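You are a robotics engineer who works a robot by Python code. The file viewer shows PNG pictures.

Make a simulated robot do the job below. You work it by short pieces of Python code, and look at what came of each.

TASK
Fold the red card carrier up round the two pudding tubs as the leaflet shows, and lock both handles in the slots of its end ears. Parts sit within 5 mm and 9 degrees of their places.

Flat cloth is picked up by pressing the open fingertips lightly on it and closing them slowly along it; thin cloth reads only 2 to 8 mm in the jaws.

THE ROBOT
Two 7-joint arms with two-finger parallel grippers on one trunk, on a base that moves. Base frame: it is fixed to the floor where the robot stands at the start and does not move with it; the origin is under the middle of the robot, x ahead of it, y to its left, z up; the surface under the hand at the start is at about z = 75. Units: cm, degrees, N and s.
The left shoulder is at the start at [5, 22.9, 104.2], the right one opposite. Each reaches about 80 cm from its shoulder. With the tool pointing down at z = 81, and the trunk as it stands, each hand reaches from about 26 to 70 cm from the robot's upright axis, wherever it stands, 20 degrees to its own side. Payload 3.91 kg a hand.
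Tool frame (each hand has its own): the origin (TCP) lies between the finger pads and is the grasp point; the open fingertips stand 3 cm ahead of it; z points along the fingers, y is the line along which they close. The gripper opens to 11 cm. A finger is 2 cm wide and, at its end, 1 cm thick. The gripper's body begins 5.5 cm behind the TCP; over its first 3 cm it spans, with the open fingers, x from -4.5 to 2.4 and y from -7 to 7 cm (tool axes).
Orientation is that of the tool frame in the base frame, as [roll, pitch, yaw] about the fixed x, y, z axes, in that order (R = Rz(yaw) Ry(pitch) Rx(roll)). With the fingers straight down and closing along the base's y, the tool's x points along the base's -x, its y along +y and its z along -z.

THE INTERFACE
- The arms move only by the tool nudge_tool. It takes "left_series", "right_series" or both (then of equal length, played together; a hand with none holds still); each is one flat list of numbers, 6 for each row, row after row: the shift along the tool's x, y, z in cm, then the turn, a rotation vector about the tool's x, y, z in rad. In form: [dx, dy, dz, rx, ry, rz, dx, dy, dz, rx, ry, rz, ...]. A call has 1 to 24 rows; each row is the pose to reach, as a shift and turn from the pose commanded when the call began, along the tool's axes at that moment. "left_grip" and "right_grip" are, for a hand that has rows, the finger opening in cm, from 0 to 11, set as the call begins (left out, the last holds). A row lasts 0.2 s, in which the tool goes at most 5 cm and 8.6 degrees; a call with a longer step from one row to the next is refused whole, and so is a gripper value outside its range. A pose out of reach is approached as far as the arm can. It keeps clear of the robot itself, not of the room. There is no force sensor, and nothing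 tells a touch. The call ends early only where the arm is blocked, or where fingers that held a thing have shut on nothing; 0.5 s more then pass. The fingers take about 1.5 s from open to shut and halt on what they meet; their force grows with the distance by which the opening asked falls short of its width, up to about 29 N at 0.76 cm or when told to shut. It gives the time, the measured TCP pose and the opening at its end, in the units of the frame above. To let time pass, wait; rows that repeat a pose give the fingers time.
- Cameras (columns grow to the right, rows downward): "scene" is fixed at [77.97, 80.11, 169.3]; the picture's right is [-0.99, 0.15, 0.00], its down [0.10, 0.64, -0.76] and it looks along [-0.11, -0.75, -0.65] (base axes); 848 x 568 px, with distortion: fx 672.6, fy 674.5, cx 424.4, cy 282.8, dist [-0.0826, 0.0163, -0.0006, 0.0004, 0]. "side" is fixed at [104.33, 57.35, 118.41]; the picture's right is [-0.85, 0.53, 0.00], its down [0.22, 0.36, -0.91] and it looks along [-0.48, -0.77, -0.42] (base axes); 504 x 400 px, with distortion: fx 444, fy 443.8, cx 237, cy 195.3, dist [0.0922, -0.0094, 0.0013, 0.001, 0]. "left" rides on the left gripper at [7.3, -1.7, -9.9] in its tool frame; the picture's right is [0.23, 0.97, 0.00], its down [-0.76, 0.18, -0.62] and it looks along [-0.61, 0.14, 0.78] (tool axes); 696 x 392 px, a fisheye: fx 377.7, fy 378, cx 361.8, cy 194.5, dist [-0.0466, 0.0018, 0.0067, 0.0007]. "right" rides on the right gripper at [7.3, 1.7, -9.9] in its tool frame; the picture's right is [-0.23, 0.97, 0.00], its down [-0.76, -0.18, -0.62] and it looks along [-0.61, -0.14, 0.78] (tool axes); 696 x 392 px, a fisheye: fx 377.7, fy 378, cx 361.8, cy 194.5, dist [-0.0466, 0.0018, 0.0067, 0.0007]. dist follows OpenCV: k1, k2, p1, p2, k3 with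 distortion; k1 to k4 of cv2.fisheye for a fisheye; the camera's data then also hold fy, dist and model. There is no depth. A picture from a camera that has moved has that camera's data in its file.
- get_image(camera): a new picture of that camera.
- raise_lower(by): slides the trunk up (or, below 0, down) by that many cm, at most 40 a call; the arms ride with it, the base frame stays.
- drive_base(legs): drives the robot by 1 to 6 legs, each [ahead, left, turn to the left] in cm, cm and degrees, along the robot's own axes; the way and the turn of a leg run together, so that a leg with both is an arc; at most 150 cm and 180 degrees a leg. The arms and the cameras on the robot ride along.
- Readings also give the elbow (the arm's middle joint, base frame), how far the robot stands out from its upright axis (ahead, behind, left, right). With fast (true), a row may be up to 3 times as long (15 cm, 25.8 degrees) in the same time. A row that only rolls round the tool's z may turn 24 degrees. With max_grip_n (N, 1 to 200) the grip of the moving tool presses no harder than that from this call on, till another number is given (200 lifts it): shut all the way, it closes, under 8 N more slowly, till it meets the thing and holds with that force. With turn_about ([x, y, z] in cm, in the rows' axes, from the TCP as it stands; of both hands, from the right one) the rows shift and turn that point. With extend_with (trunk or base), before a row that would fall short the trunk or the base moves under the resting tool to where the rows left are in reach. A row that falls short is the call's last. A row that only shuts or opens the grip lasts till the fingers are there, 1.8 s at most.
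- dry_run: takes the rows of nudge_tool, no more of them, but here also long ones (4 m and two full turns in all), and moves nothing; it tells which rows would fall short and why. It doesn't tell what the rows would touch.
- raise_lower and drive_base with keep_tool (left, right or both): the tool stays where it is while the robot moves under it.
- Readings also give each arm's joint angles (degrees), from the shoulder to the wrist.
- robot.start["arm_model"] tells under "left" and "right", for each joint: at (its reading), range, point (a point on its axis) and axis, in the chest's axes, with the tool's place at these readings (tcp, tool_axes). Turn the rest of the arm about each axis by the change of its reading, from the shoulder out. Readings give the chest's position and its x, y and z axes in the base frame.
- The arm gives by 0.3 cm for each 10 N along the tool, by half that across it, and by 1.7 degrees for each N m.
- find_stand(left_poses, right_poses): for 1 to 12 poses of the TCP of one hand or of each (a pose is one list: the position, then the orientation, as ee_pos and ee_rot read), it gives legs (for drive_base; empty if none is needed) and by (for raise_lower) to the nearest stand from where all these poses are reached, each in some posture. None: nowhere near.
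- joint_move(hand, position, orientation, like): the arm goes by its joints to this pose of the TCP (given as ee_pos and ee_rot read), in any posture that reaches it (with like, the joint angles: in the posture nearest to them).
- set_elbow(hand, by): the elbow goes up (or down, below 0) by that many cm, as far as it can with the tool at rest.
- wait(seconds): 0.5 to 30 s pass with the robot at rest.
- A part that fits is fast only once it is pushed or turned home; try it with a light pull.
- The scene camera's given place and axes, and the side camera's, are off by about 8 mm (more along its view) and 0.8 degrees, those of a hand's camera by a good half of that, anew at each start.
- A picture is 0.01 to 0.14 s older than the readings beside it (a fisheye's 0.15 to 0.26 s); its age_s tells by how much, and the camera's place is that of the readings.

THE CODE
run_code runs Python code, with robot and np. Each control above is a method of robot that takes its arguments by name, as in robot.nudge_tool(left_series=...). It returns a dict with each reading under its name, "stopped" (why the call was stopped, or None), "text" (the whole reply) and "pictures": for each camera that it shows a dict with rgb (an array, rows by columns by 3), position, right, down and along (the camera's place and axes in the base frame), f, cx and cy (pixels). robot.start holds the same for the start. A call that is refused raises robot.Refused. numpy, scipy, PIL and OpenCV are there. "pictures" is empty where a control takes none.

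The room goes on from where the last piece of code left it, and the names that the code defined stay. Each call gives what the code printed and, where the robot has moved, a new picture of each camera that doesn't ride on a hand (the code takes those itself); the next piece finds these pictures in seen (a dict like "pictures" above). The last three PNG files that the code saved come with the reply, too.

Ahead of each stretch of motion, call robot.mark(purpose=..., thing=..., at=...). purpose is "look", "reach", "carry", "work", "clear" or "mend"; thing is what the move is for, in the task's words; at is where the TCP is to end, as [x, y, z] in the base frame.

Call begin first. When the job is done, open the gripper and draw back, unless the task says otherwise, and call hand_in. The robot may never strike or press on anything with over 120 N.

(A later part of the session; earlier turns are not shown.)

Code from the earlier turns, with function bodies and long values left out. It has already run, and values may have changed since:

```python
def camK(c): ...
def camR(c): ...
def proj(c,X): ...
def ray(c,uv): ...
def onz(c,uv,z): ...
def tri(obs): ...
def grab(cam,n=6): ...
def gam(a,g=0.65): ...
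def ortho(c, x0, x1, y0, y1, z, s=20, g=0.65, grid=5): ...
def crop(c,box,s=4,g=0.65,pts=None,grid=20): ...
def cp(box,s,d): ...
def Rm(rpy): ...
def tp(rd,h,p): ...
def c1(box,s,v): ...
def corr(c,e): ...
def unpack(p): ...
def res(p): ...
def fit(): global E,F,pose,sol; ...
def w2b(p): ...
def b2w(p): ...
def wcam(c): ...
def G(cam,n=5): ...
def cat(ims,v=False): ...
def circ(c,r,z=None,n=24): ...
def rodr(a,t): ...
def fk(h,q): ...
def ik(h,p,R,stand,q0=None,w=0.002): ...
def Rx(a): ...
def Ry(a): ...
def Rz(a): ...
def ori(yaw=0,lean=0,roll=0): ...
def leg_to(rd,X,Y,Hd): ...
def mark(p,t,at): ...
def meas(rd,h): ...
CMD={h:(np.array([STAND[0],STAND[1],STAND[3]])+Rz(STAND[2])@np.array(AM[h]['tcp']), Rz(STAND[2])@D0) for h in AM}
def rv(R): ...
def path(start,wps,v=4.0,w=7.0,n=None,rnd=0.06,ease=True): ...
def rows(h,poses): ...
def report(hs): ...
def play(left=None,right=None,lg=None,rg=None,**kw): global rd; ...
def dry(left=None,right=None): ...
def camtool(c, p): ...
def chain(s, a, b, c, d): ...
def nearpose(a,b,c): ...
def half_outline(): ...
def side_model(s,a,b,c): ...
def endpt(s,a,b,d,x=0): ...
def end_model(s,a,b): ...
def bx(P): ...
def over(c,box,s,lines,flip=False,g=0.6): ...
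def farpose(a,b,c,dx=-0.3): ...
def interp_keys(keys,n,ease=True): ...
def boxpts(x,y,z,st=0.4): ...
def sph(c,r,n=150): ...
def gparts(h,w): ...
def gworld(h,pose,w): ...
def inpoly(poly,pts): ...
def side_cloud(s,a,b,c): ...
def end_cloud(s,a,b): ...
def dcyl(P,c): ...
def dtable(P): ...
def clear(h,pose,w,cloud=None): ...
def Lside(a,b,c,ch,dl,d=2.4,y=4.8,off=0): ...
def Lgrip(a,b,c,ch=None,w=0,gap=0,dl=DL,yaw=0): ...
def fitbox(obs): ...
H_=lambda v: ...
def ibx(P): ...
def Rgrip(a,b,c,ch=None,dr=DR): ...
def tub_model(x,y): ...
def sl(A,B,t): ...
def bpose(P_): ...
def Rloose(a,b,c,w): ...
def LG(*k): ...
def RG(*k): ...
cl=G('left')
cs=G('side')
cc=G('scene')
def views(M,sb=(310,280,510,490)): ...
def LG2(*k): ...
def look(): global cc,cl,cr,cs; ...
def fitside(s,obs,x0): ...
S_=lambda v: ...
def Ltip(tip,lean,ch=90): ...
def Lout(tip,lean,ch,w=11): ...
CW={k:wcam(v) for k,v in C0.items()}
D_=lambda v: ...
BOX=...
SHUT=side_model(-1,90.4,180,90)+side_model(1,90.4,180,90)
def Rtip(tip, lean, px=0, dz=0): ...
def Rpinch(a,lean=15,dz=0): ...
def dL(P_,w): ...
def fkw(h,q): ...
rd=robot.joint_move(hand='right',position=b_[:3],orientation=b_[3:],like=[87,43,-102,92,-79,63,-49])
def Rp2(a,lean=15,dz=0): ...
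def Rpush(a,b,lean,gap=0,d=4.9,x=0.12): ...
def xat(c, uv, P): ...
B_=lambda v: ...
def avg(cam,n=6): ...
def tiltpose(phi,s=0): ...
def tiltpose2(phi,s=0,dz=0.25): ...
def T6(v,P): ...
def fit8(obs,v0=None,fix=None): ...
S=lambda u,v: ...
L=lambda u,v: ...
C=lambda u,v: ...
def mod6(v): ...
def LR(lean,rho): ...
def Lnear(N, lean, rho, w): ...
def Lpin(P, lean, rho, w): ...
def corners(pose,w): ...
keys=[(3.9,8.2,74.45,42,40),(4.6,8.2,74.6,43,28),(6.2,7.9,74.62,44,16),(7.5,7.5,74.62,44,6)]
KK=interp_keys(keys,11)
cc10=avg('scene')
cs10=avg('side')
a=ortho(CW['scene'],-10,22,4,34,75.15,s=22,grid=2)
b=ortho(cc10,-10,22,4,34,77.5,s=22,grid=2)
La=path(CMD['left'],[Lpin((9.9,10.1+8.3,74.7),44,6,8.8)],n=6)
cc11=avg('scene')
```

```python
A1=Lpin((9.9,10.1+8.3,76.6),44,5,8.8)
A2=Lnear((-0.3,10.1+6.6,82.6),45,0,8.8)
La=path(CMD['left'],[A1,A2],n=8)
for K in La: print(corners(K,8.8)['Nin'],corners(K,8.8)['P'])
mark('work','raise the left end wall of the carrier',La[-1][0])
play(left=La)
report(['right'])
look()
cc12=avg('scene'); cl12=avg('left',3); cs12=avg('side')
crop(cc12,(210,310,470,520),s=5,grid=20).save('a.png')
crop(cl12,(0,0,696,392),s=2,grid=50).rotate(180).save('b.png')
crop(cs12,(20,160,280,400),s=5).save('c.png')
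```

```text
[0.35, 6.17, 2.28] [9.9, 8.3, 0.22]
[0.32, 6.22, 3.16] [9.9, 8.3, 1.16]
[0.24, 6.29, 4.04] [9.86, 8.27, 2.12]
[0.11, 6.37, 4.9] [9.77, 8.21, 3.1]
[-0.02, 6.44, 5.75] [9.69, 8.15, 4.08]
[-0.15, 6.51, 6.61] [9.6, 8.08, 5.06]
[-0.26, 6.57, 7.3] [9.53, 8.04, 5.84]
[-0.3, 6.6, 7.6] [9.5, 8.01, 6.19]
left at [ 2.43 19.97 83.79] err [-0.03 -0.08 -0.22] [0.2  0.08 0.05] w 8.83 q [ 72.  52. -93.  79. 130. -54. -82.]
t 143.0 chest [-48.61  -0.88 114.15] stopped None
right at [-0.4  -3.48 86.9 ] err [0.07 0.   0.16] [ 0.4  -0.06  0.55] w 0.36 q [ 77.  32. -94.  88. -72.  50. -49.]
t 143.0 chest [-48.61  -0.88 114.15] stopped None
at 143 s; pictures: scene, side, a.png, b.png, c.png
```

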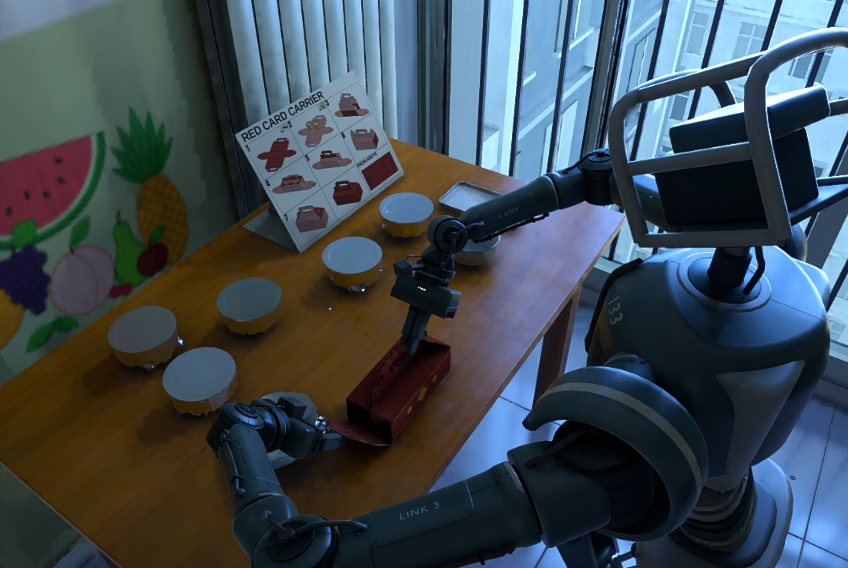

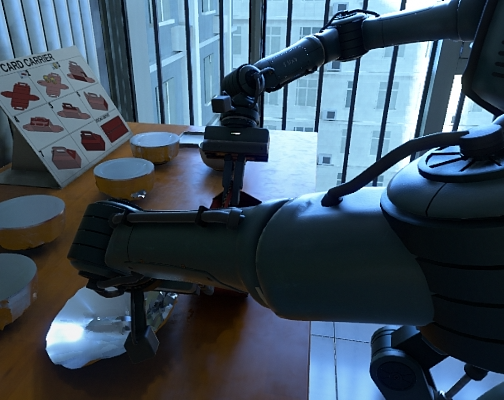

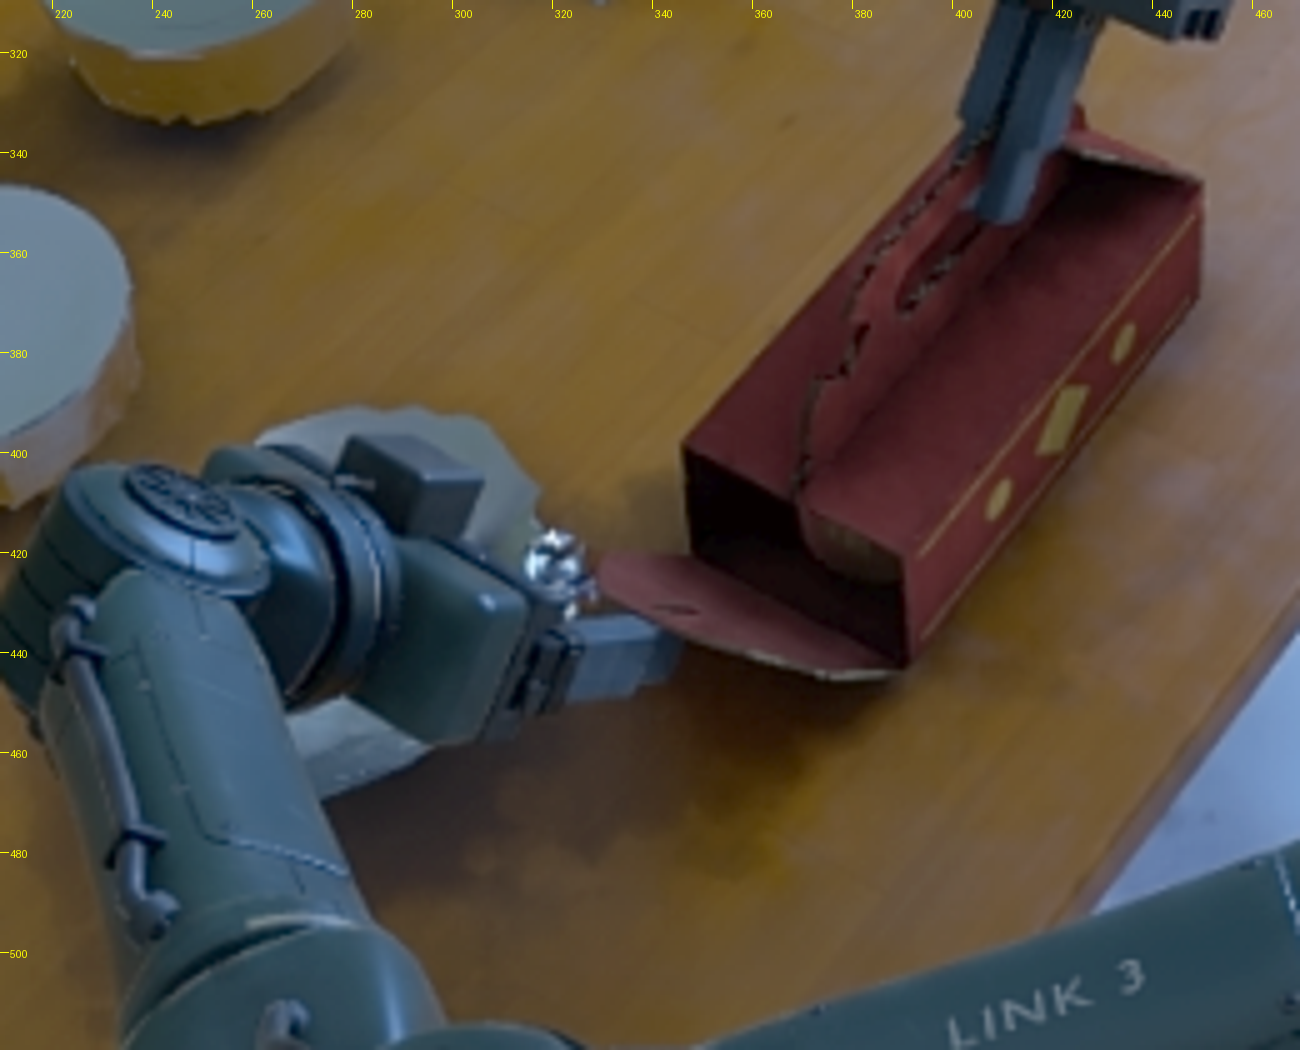

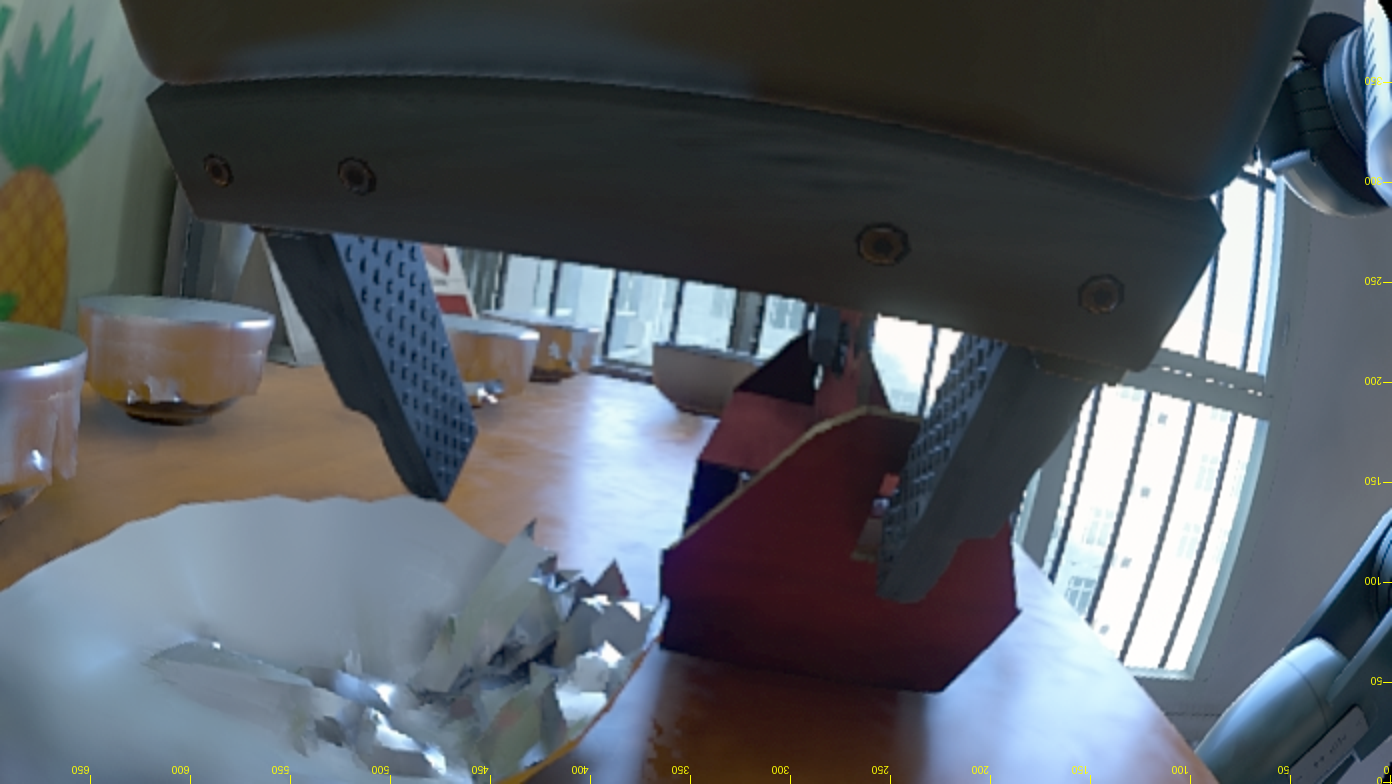

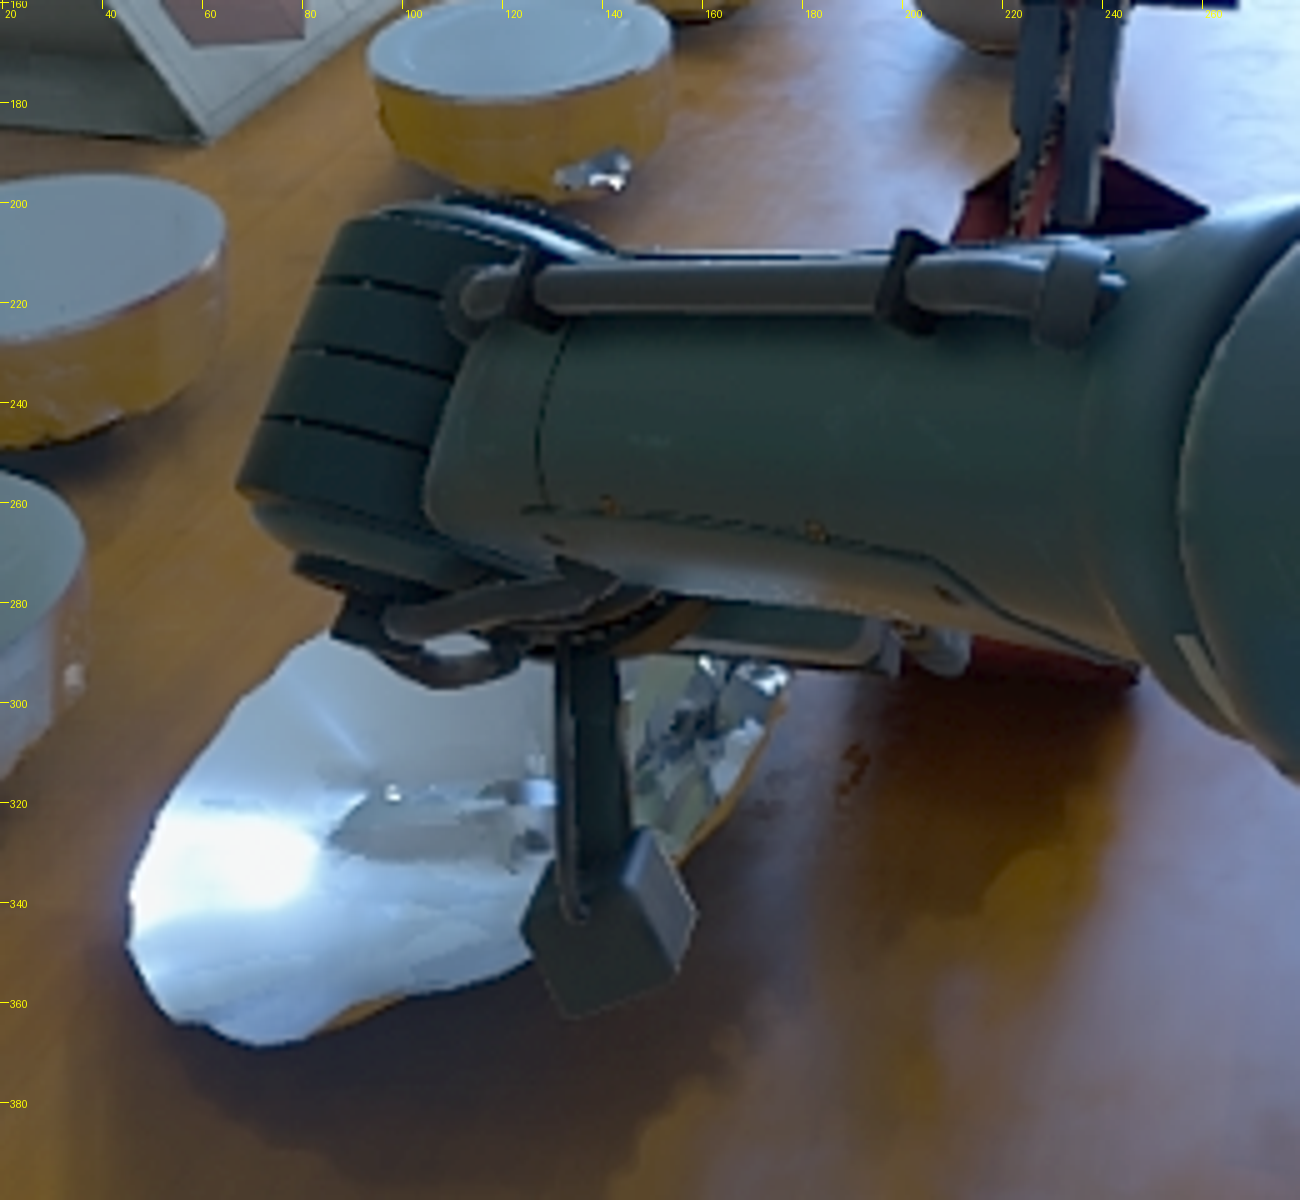

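```python
M=list(SHUT)+list(end_model(1,46,53))+list(end_model(-1,90,141))
cat([crop(cc12,(320,320,460,455),s=6,grid=10),over(cc12,(320,320,460,455),6,M)]).save('a.png')
cat([crop(cl12,(170,30,380,250),s=4,grid=20),over(cl12,(170,30,380,250),4,M)]).save('b.png')
cr12=avg('right',3)
over(cr12,(200,0,520,260),4,M).save('c.png')
```

```text
at 143 s; pictures: a.png, b.png, c.png
```

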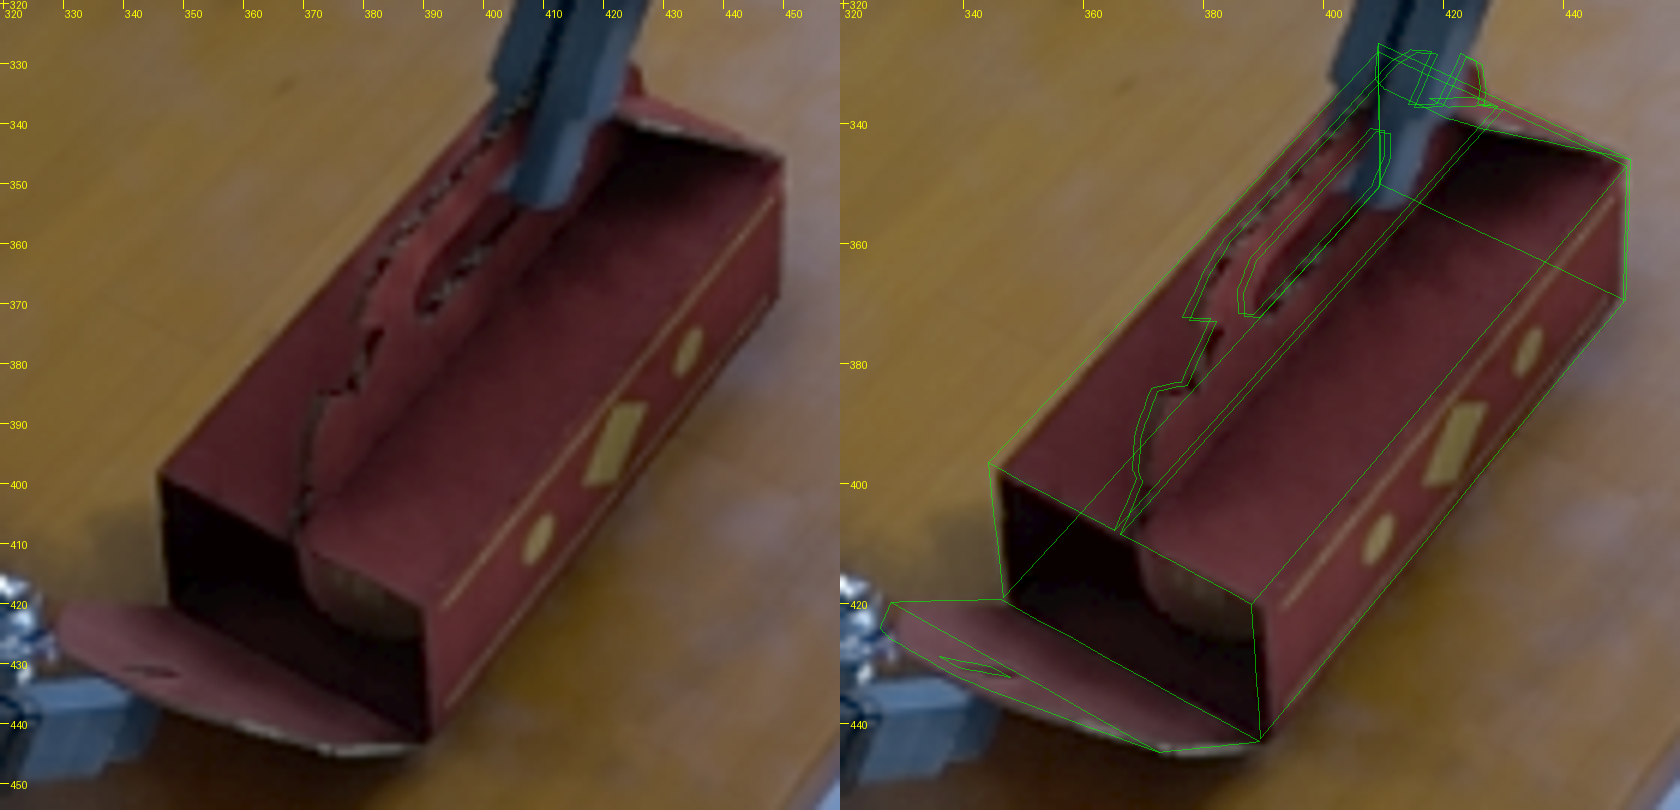

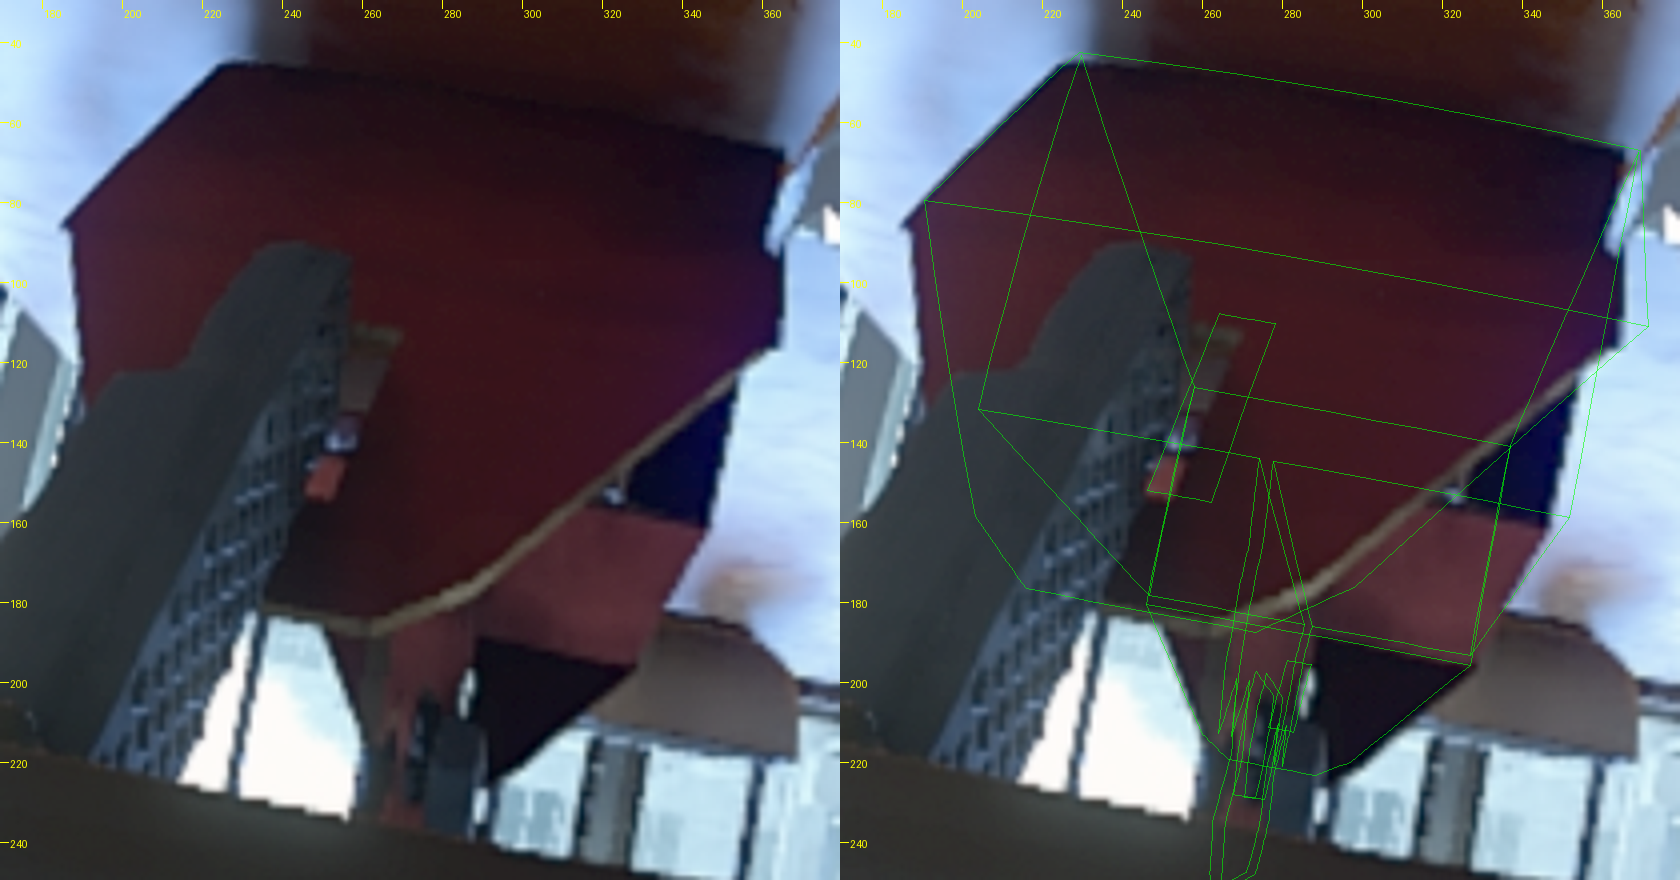

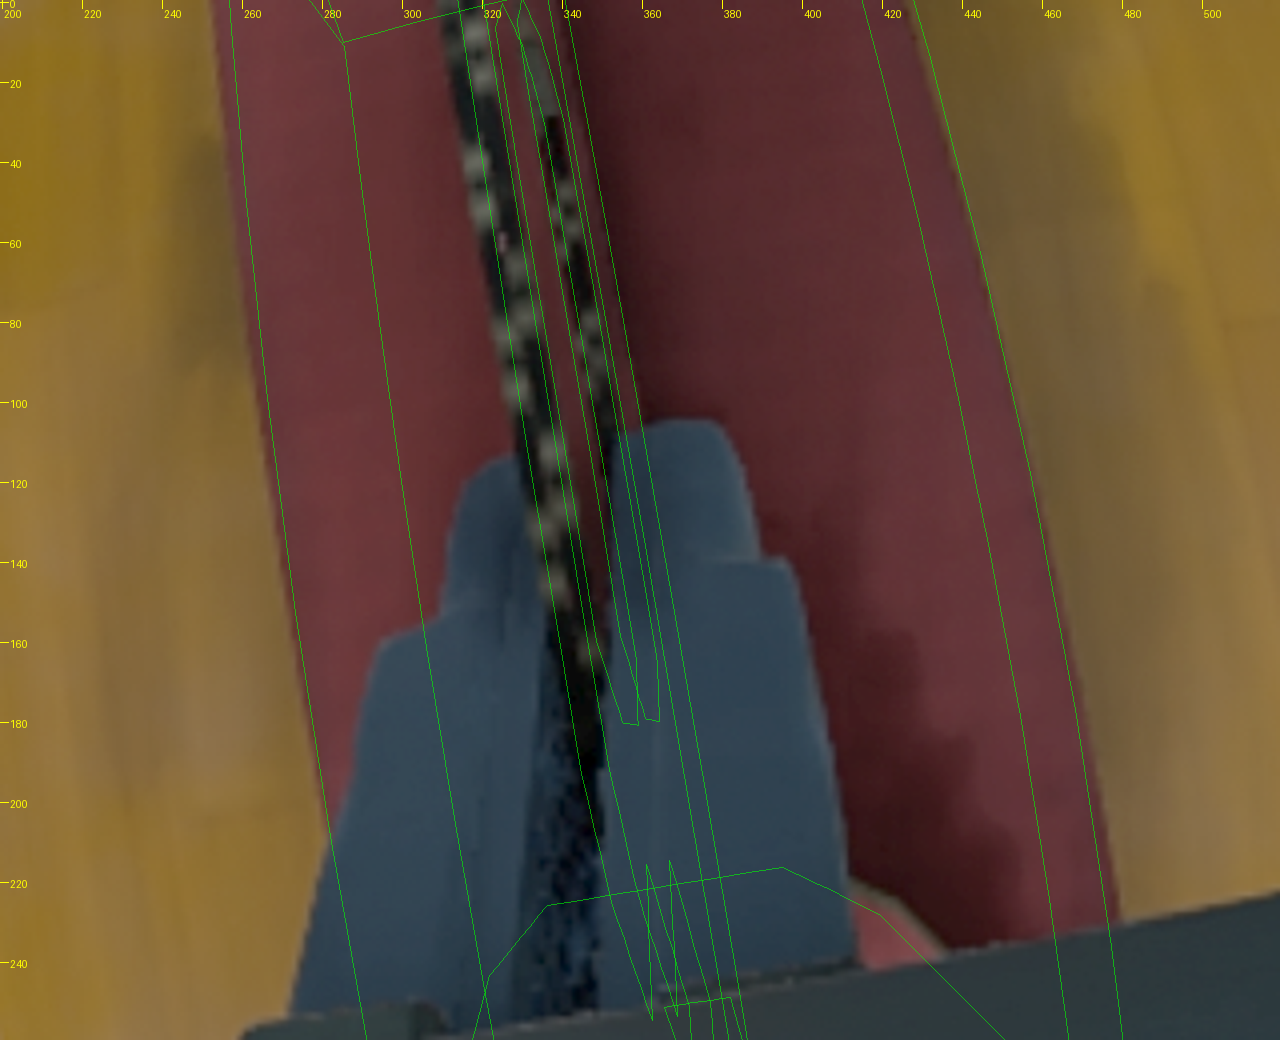

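```python
L=lambda u,v:(cl12,c1((170,30,380,250),4,(u,v)))
C=lambda u,v:(cc12,c1((320,320,460,455),6,(u,v)))
obs=[(*L(222,65),(-4.67,10.15,75.03)),(*L(787,150),(4.67,10.15,75.03)),(*L(62,225),(-4.67,0)),(*L(783,347),(4.67,0)),(*L(375,630),(1.1,6.2)),(*L(475,592),(1.9,5.4)),(*L(707,528),(4.72,10.1,81.28)),(*L(637,668),(4.72,-10.1,81.35)),(*L(404,336),(0.29,1.45)),
(*C(158,472),(4.72,10.1,81.28)),(*C(424,607),(-4.72,10.1,81.28)),(*C(784,160),(-4.72,-10.2,81.4)),(*C(780,295),(-4.72,-10.2,75.05)),(*C(430,742),(-4.7,10.1,75.05)),(*C(170,603),(4.67,10.1,75.15)),(*C(325,750),(-4.67,0)),(*C(65,603),(4.67,0))]
V=fit8(obs,[BOX[0],BOX[1],0,BOX[2],0,0,46,53])
V2=fit8(obs,V,fix={2:0,4:0,5:0})
BOX[0],BOX[1],BOX[2]=V2[0],V2[1],V2[3]
M=list(SHUT)+list(end_model(1,V2[6],V2[7]))+list(end_model(-1,90,141))
for l in SHUT: print(np.round(l,2).tolist())
over(cc12,(320,320,460,455),8,M).save('a.png')
cat([crop(cl12,(230,130,310,240),s=9,grid=10,g=.5),over(cl12,(230,130,310,240),9,list(SHUT)+list(end_model(1,V2[6],V2[7])),g=.5)]).save('b.png')
over(cr12,(200,0,520,260),4,M).save('c.png')
```

```text
[-0.79  0.32  0.15  3.6   0.14  0.08 46.43 49.71]
[ 0.3 -1.5 -0.5  0.5 -0.5 -0.2 -0.7 -0.8 -0.5  0.4  0.1 -0.7  3.3  0.3 -0.6 -0.6 -0.9  0.7 -1.6 -1.6 -0.4 -0.5  1.6 -1.1  1.4 -0.1 -0.2 -0.3 -0.7 -0.7  1.  -0.5 -1.
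 -0.4]
[-0.78  0.21  0.03  3.67  0.01 -0.   47.38 50.59]
[ 1.2 -2.5 -0.4 -0.7  0.7 -0.5 -1.3 -1.1 -0.3  0.4 -0.1 -0.7  3.3 -1.6 -0.4 -1.2 -0.6  0.6 -1.2 -1.4  0.1 -0.4  1.8 -1.1  1.6 -0.2  0.2 -0.3 -0.2 -0.7  1.7 -0.9 -0.3
 -0.8  1.7  0.3 -0. ]
[[-4.65, -10.0, 75.07], [-4.65, 10.0, 75.07]]
[[-4.61, -10.0, 81.22], [-4.61, 10.0, 81.22]]
[[-0.11, -10.0, 81.22], [-0.11, 10.0, 81.22]]
[[-4.65, 10.0, 75.07], [-4.61, 10.0, 81.22], [-0.11, 10.0, 81.22]]
[[-4.65, -10.0, 75.07], [-4.61, -10.0, 81.22], [-0.11, -10.0, 81.22]]
[[-0.11, 10.0, 81.22], [-0.11, 8.85, 82.32], [-0.11, 9.0, 82.92], [-0.11, 8.75, 84.22], [-0.11, 7.9, 85.24], [-0.11, 6.57, 84.23], [-0.11, 5.05, 85.46], [-0.11, 6.29, 86.66], [-0.11, 5.2, 87.62], [-0.11, 4.2, 87.97], [-0.11, -4.2, 87.97], [-0.11, -5.2, 87.62], [-0.11, -6.29, 86.66], [-0.11, -5.05, 85.46], [-0.11, -6.57, 84.23], [-0.11, -7.9, 85.24], [-0.11, -8.75, 84.22], [-0.11, -9.0, 82.92], [-0.11, -8.85, 82.32], [-0.11, -10.0, 81.22]]
[[-0.11, 3.05, 83.77], [-0.11, 3.75, 84.47], [-0.11, 3.75, 85.47], [-0.11, 3.05, 86.17], [-0.11, -3.05, 86.17], [-0.11, -3.75, 85.47], [-0.11, -3.75, 84.47], [-0.11, -3.05, 83.77], [-0.11, 3.05, 83.77]]
[[4.65, -10.0, 75.07], [4.65, 10.0, 75.07]]
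[[4.61, -10.0, 81.22], [4.61, 10.0, 81.22]]
[[0.11, -10.0, 81.22], [0.11, 10.0, 81.22]]
[[4.65, 10.0, 75.07], [4.61, 10.0, 81.22], [0.11, 10.0, 81.22]]
[[4.65, -10.0, 75.07], [4.61, -10.0, 81.22], [0.11, -10.0, 81.22]]
[[0.11, 10.0, 81.22], [0.11, 8.85, 82.32], [0.11, 9.0, 82.92], [0.11, 8.75, 84.22], [0.11, 7.9, 85.24], [0.11, 6.57, 84.23], [0.11, 5.05, 85.46], [0.11, 6.29, 86.66], [0.11, 5.2, 87.62], [0.11, 4.2, 87.97], [0.11, -4.2, 87.97], [0.11, -5.2, 87.62], [0.11, -6.29, 86.66], [0.11, -5.05, 85.46], [0.11, -6.57, 84.23], [0.11, -7.9, 85.24], [0.11, -8.75, 84.22], [0.11, -9.0, 82.92], [0.11, -8.85, 82.32], [0.11, -10.0, 81.22]]
[[0.11, 3.05, 83.77], [0.11, 3.75, 84.47], [0.11, 3.75, 85.47], [0.11, 3.05, 86.17], [0.11, -3.05, 86.17], [0.11, -3.75, 85.47], [0.11, -3.75, 84.47], [0.11, -3.05, 83.77], [0.11, 3.05, 83.77]]
at 143 s; pictures: a.png, b.png, c.png
```

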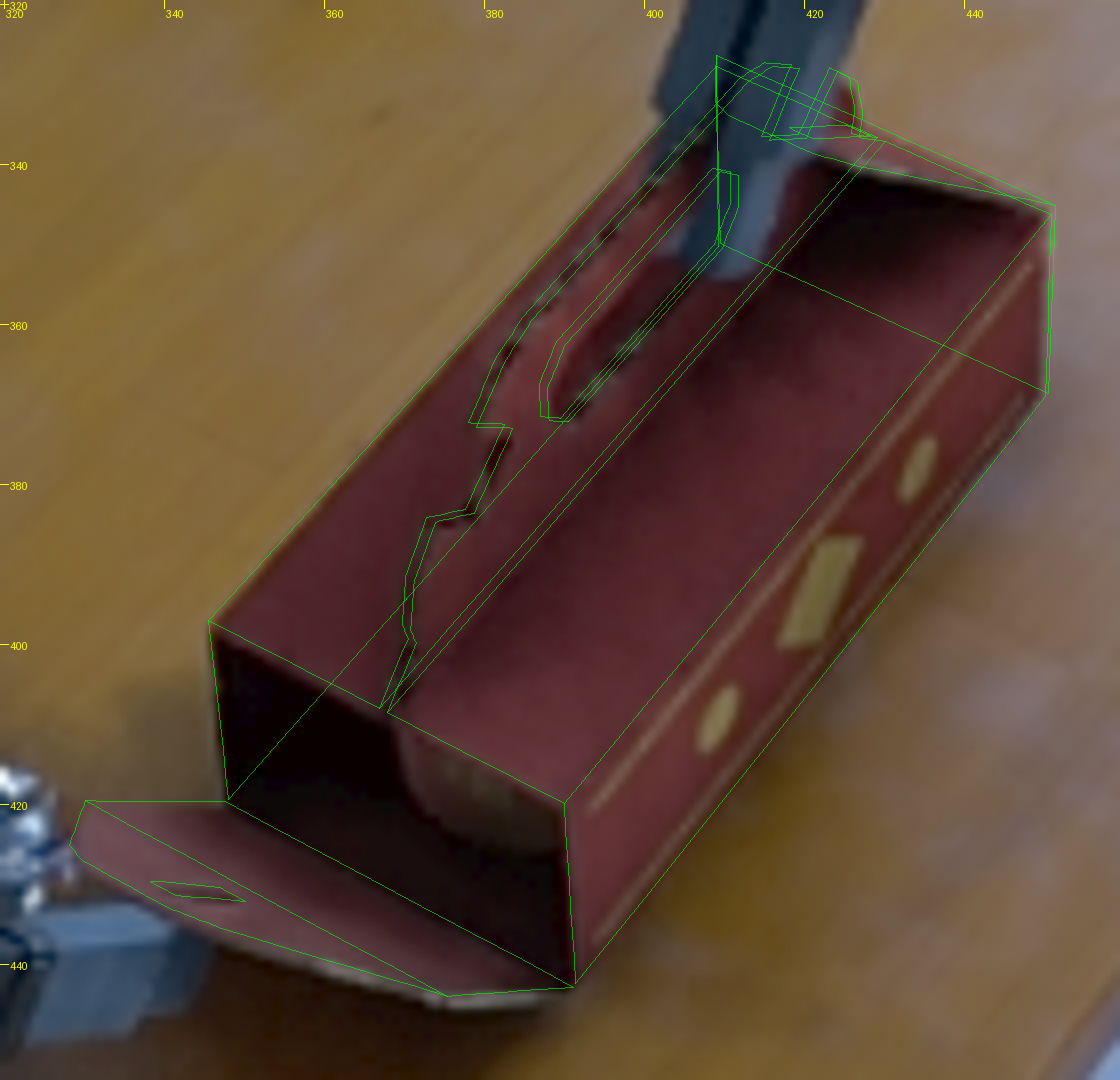

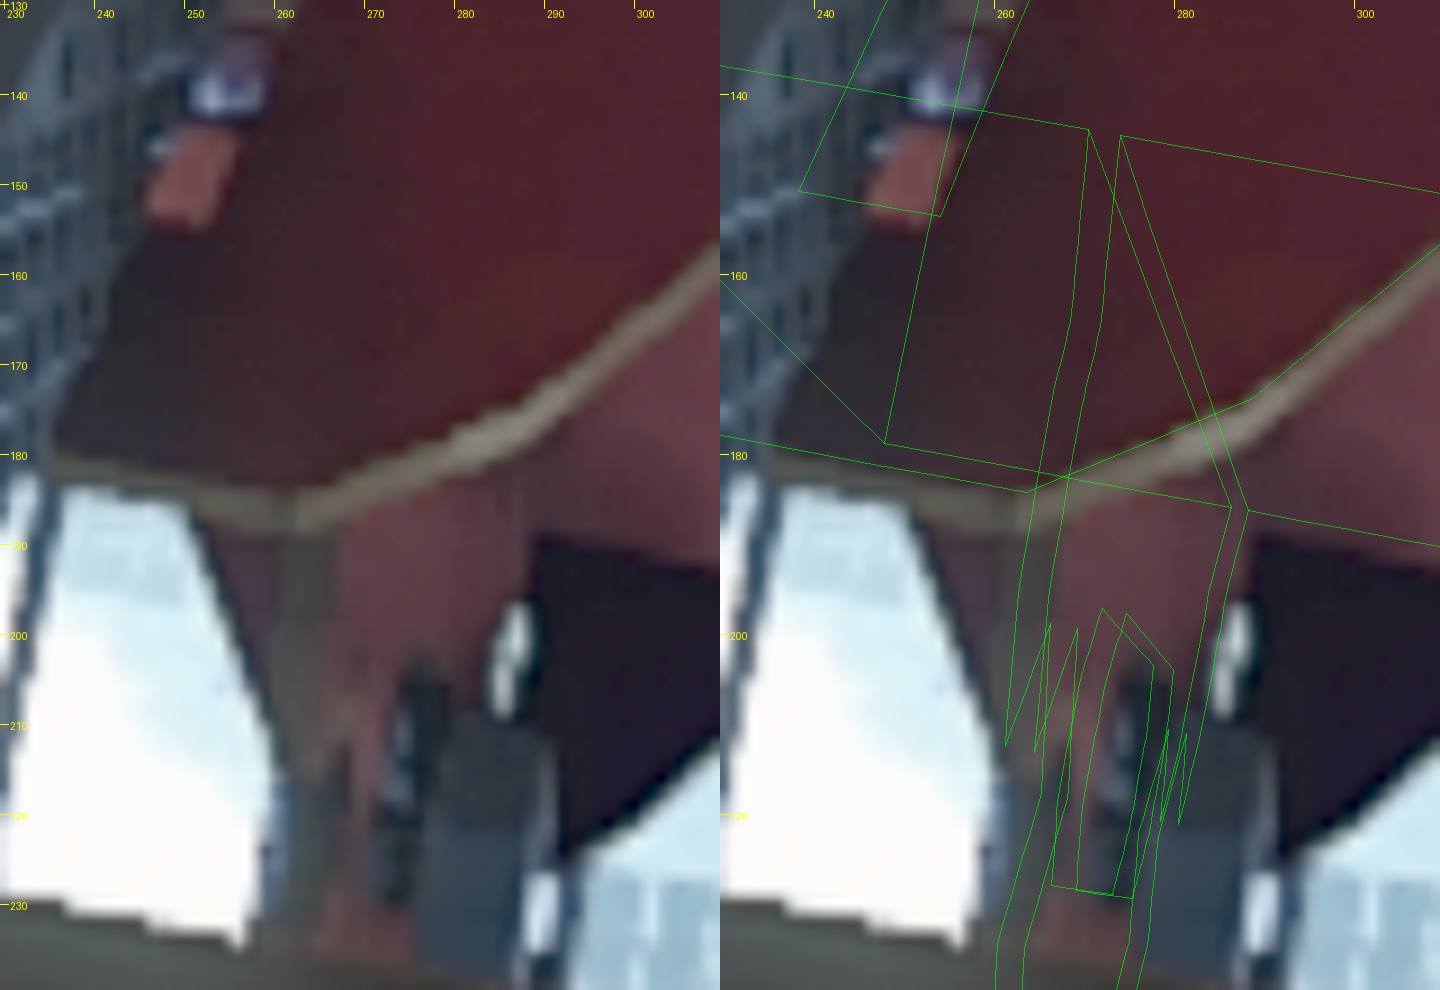

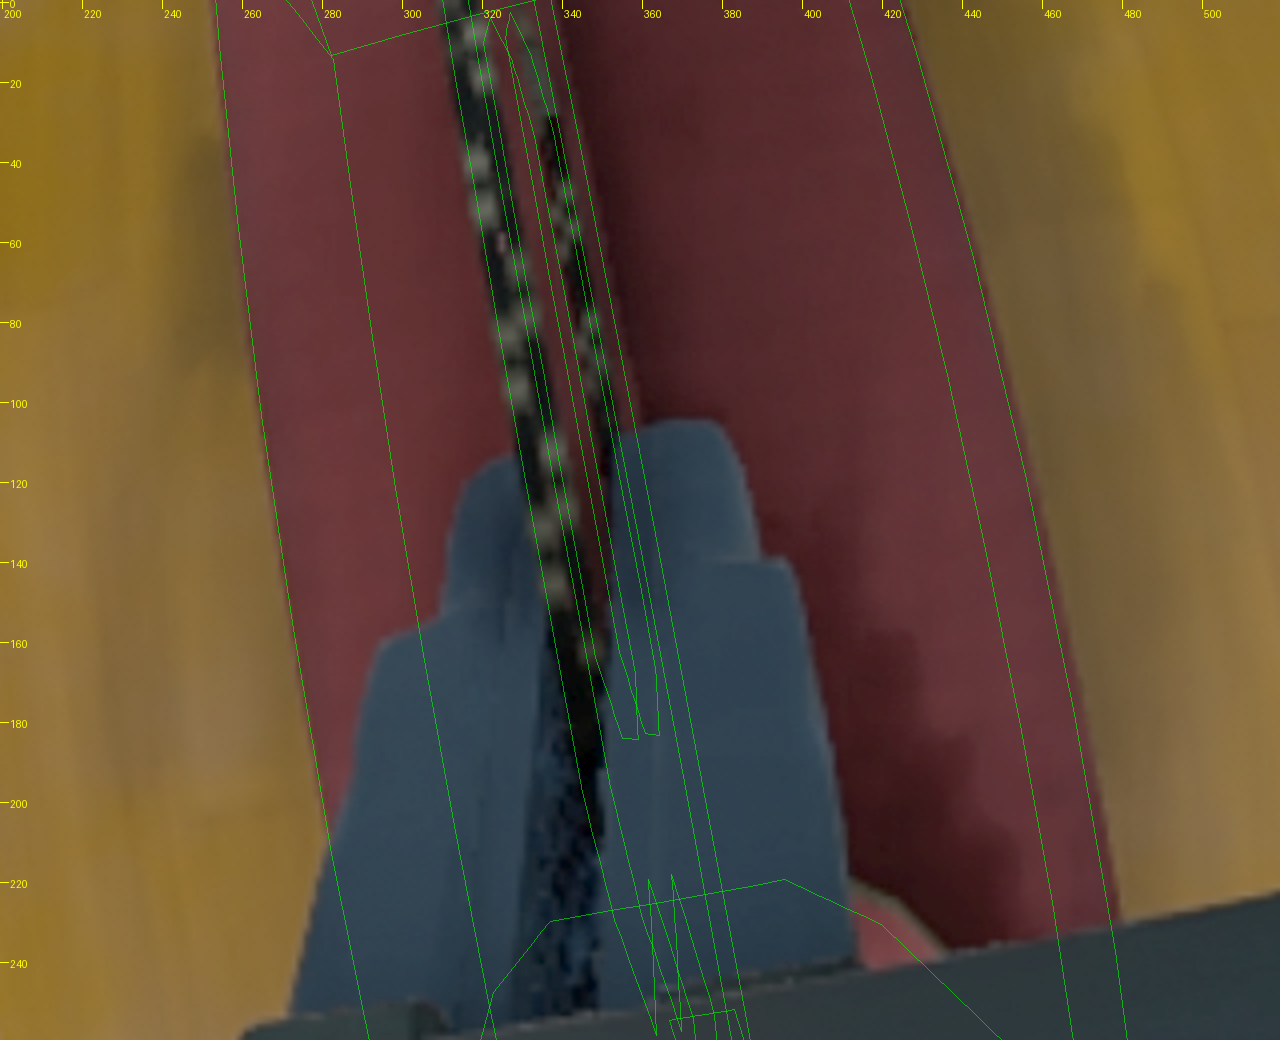

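```python
BOX[0],BOX[1],BOX[2]=-0.785,0.27,3.64
def earpt(a,b,gap=0,d=4.9,x=0):
    p,R=Rpush(a,b,50,gap,d,0); q=np.array(ibx(p+R@np.array([1,0,3.]))); return np.array([x,-q[1],q[2]])
def Lpush(a,b,lean,gap=0,d=4.9,x=0):
    R=LR(lean,0); return (np.array(bx(earpt(a,b,gap,d,x)))-R@np.array([-1,0,3.]),R)
print(earpt(90,141),np.array(endpt(1,90,141,4.9)),earpt(47,51,0,3.5),corners(CMD['left'],8.8)['Nin'])
La=path(CMD['left'],[Lpush(55,61,46,d=4.5)],n=6,ease=False)
KK=interp_keys([(55,61,46,4.5),(75,88,47,4.9),(89,105,47,4.9)],9)
La+=[Lpush(k[0],k[1],k[2],d=k[3]) for k in KK]
for K in La[5::3]: print(corners(K,1.3)['Nin'],clear('left',K,1.3))
dry(left=La+[Lpush(90,131,43),Lpush(90,142.5,40)])
```

```text
[ 0.    6.31 84.56] [ 0.    6.29 84.55] [ 0.   16.7  82.34] [0.05, 6.68, 7.6]
[-0.65, 5.89, 9.13] table f 7.7 body 12.6 cam 9.9 wr 15.4 | bowls 18.1 tubs 8.6
[-0.65, 3.86, 10.37] table f 8.9 body 13.8 cam 10.9 wr 16.5 | bowls 18.2 tubs 7.6
[-0.65, 1.03, 11.18] table f 9.7 body 14.5 cam 11.6 wr 17.2 | bowls 18.4 tubs 6.1
[-0.65, -1.11, 11.16] table f 9.7 body 14.5 cam 11.6 wr 17.2 | bowls 18.4 tubs 4.9
every row is in reach
at 143 s; pictures: scene, side
```

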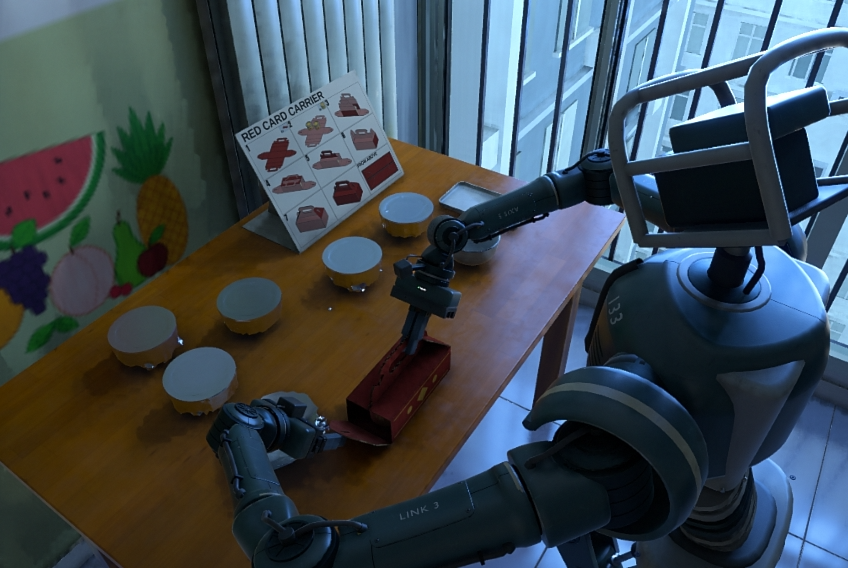

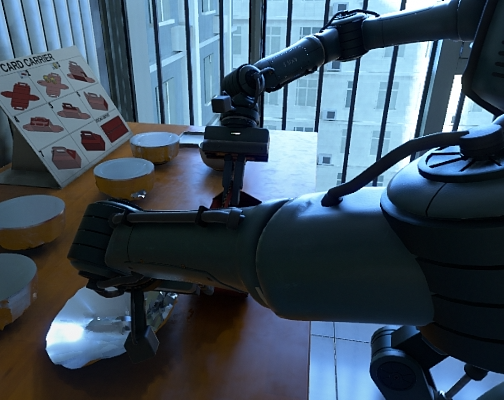

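```python
mark('work','fold the left end wall and ear of the carrier up to the handles',La[-1][0])
play(left=La,lg=1.3)
report(['right'])
cc13=avg('scene'); cl13=avg('left',4); cs13=avg('side')
M=list(SHUT)+list(end_model(1,89,105))+list(end_model(-1,90,141))
cat([crop(cc13,(320,320,460,455),s=6,grid=10),over(cc13,(320,320,460,455),6,M)]).save('a.png')
cat([crop(cl13,(200,0,460,240),s=3,grid=20,g=.5),over(cl13,(200,0,460,240),3,list(SHUT)+list(end_model(1,89,105)),g=.5)]).save('b.png')
crop(cs13,(20,160,280,400),s=5).save('c.png')
```

```text
clock: 145.0
left_ee_pos: [82.13, 14.69, 85.49]
left_ee_rot: [179.9, 45.9, 48.5]
left_width: 1.29
left_joint angles: [71.6, 60.0, -93.3, 93.4, 126.4, -49.2, -75.5]
left_elbow: [84.61, 52.86, 108.22]
right_ee_pos: [67.19, -2.32, 86.9]
right_ee_rot: [180.0, -38.4, 48.7]
right_width: 0.36
right_joint angles: [77.2, 32.0, -93.9, 88.1, -72.0, 50.3, -49.5]
right_elbow: [30.28, -15.41, 107.96]
left joints allow a turn about the tool's z of: [100.0, -270.0]
trunk travel left (down, up): [-36.2, 14.1]
robot x, y, heading: [34.98, 33.63, -45.5]
stands out: [54.4, 29.5, 55.0, 44.0]
chest position: [34.84, 33.54, 114.19]
chest axes: [[0.7016, -0.7126, 0.0], [0.7126, 0.7016, -0.0001], [0.0, 0.0001, 1.0]]
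stopped in row 7 (left hand): the held thing left the tool; the commanded pose is now the measured one
left at [-1.82 19.1  85.49] err [-0.28  6.99 -1.98] [ 1.1 -0.  -0.2] w 1.29 q [ 72.  60. -93.  93. 126. -49. -76.]
t 145.0 chest [-48.63  -0.9  114.19] stopped stopped in row 7 (left hand): the held thing left the tool; the commanded pose is now the measured one
Traceback (most recent call last):
  File "code99", line 2, in <module>
    play(left=La,lg=1.3)
    ~~~~^^^^^^^^^^^^^^^^
  File "code12", line 46, in play
    print(rd['text']); report(S); raise RuntimeError('stopped')
                                  ^^^^^^^^^^^^^^^^^^^^^^^^^^^^^
RuntimeError: stopped
at 145 s; pictures: scene, side
```

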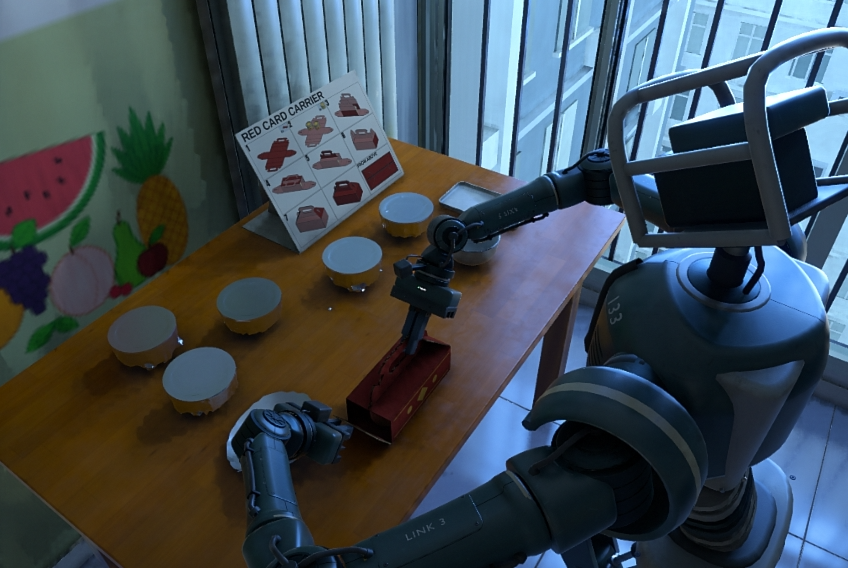

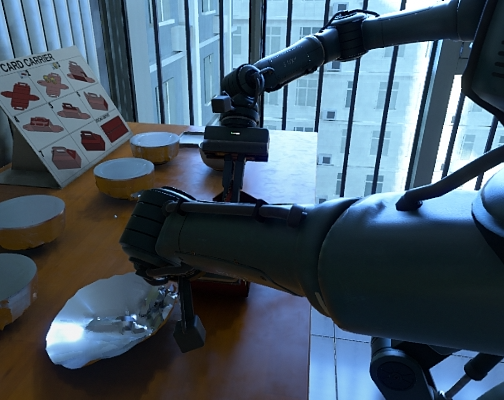

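```python
CMD['left']=meas(rd,'left')
print(corners(CMD['left'],1.3))
KK=interp_keys([(56,62.5,46,4.5),(75,88,47,4.9),(89,105,47,4.9)],9)
La=[Lpush(k[0],k[1],k[2],d=k[3]) for k in KK]
mark('work','fold the left end wall and ear of the carrier up to the handles',La[-1][0])
play(left=La)
report(['right'])
cc13=avg('scene'); cl13=avg('left',4); cs13=avg('side')
M=list(SHUT)+list(end_model(1,89,105))+list(end_model(-1,90,141))
cat([crop(cc13,(320,320,460,455),s=6,grid=10),over(cc13,(320,320,460,455),6,M)]).save('a.png')
cat([crop(cl13,(200,0,460,240),s=3,grid=20,g=.5),over(cl13,(200,0,460,240),3,list(SHUT)+list(end_model(1,89,105)),g=.5)]).save('b.png')
crop(cs13,(20,160,280,400),s=5).save('c.png')
```

```text
{'Nin': [-0.49, 5.91, 9.12], 'Nout': [-1.49, 5.92, 9.12], 'Nlow': [-1.49, 7.31, 7.68], 'Fup': [0.81, 5.91, 9.12], 'Fin': [0.81, 7.3, 7.68], 'P': [1.81, 7.3, 7.69], 'cam': [-1.49, 20.96, 12.14]}
left at [-1.71 12.25 87.46] err [-0.17  0.14 -0.01] [ 0.1  -0.06 -0.2 ] w 1.3 q [ 75.  53. -95.  97. 121. -44. -64.]
t 147.2 chest [-48.63  -0.9  114.24] stopped None
right at [-0.4 -3.5 86.9] err [ 0.08 -0.02  0.16] [0.4  0.02 0.71] w 0.36 q [ 77.  32. -94.  88. -72.  50. -50.]
t 147.2 chest [-48.63  -0.9  114.24] stopped None
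at 147 s; pictures: scene, side, a.png, b.png, c.png
```

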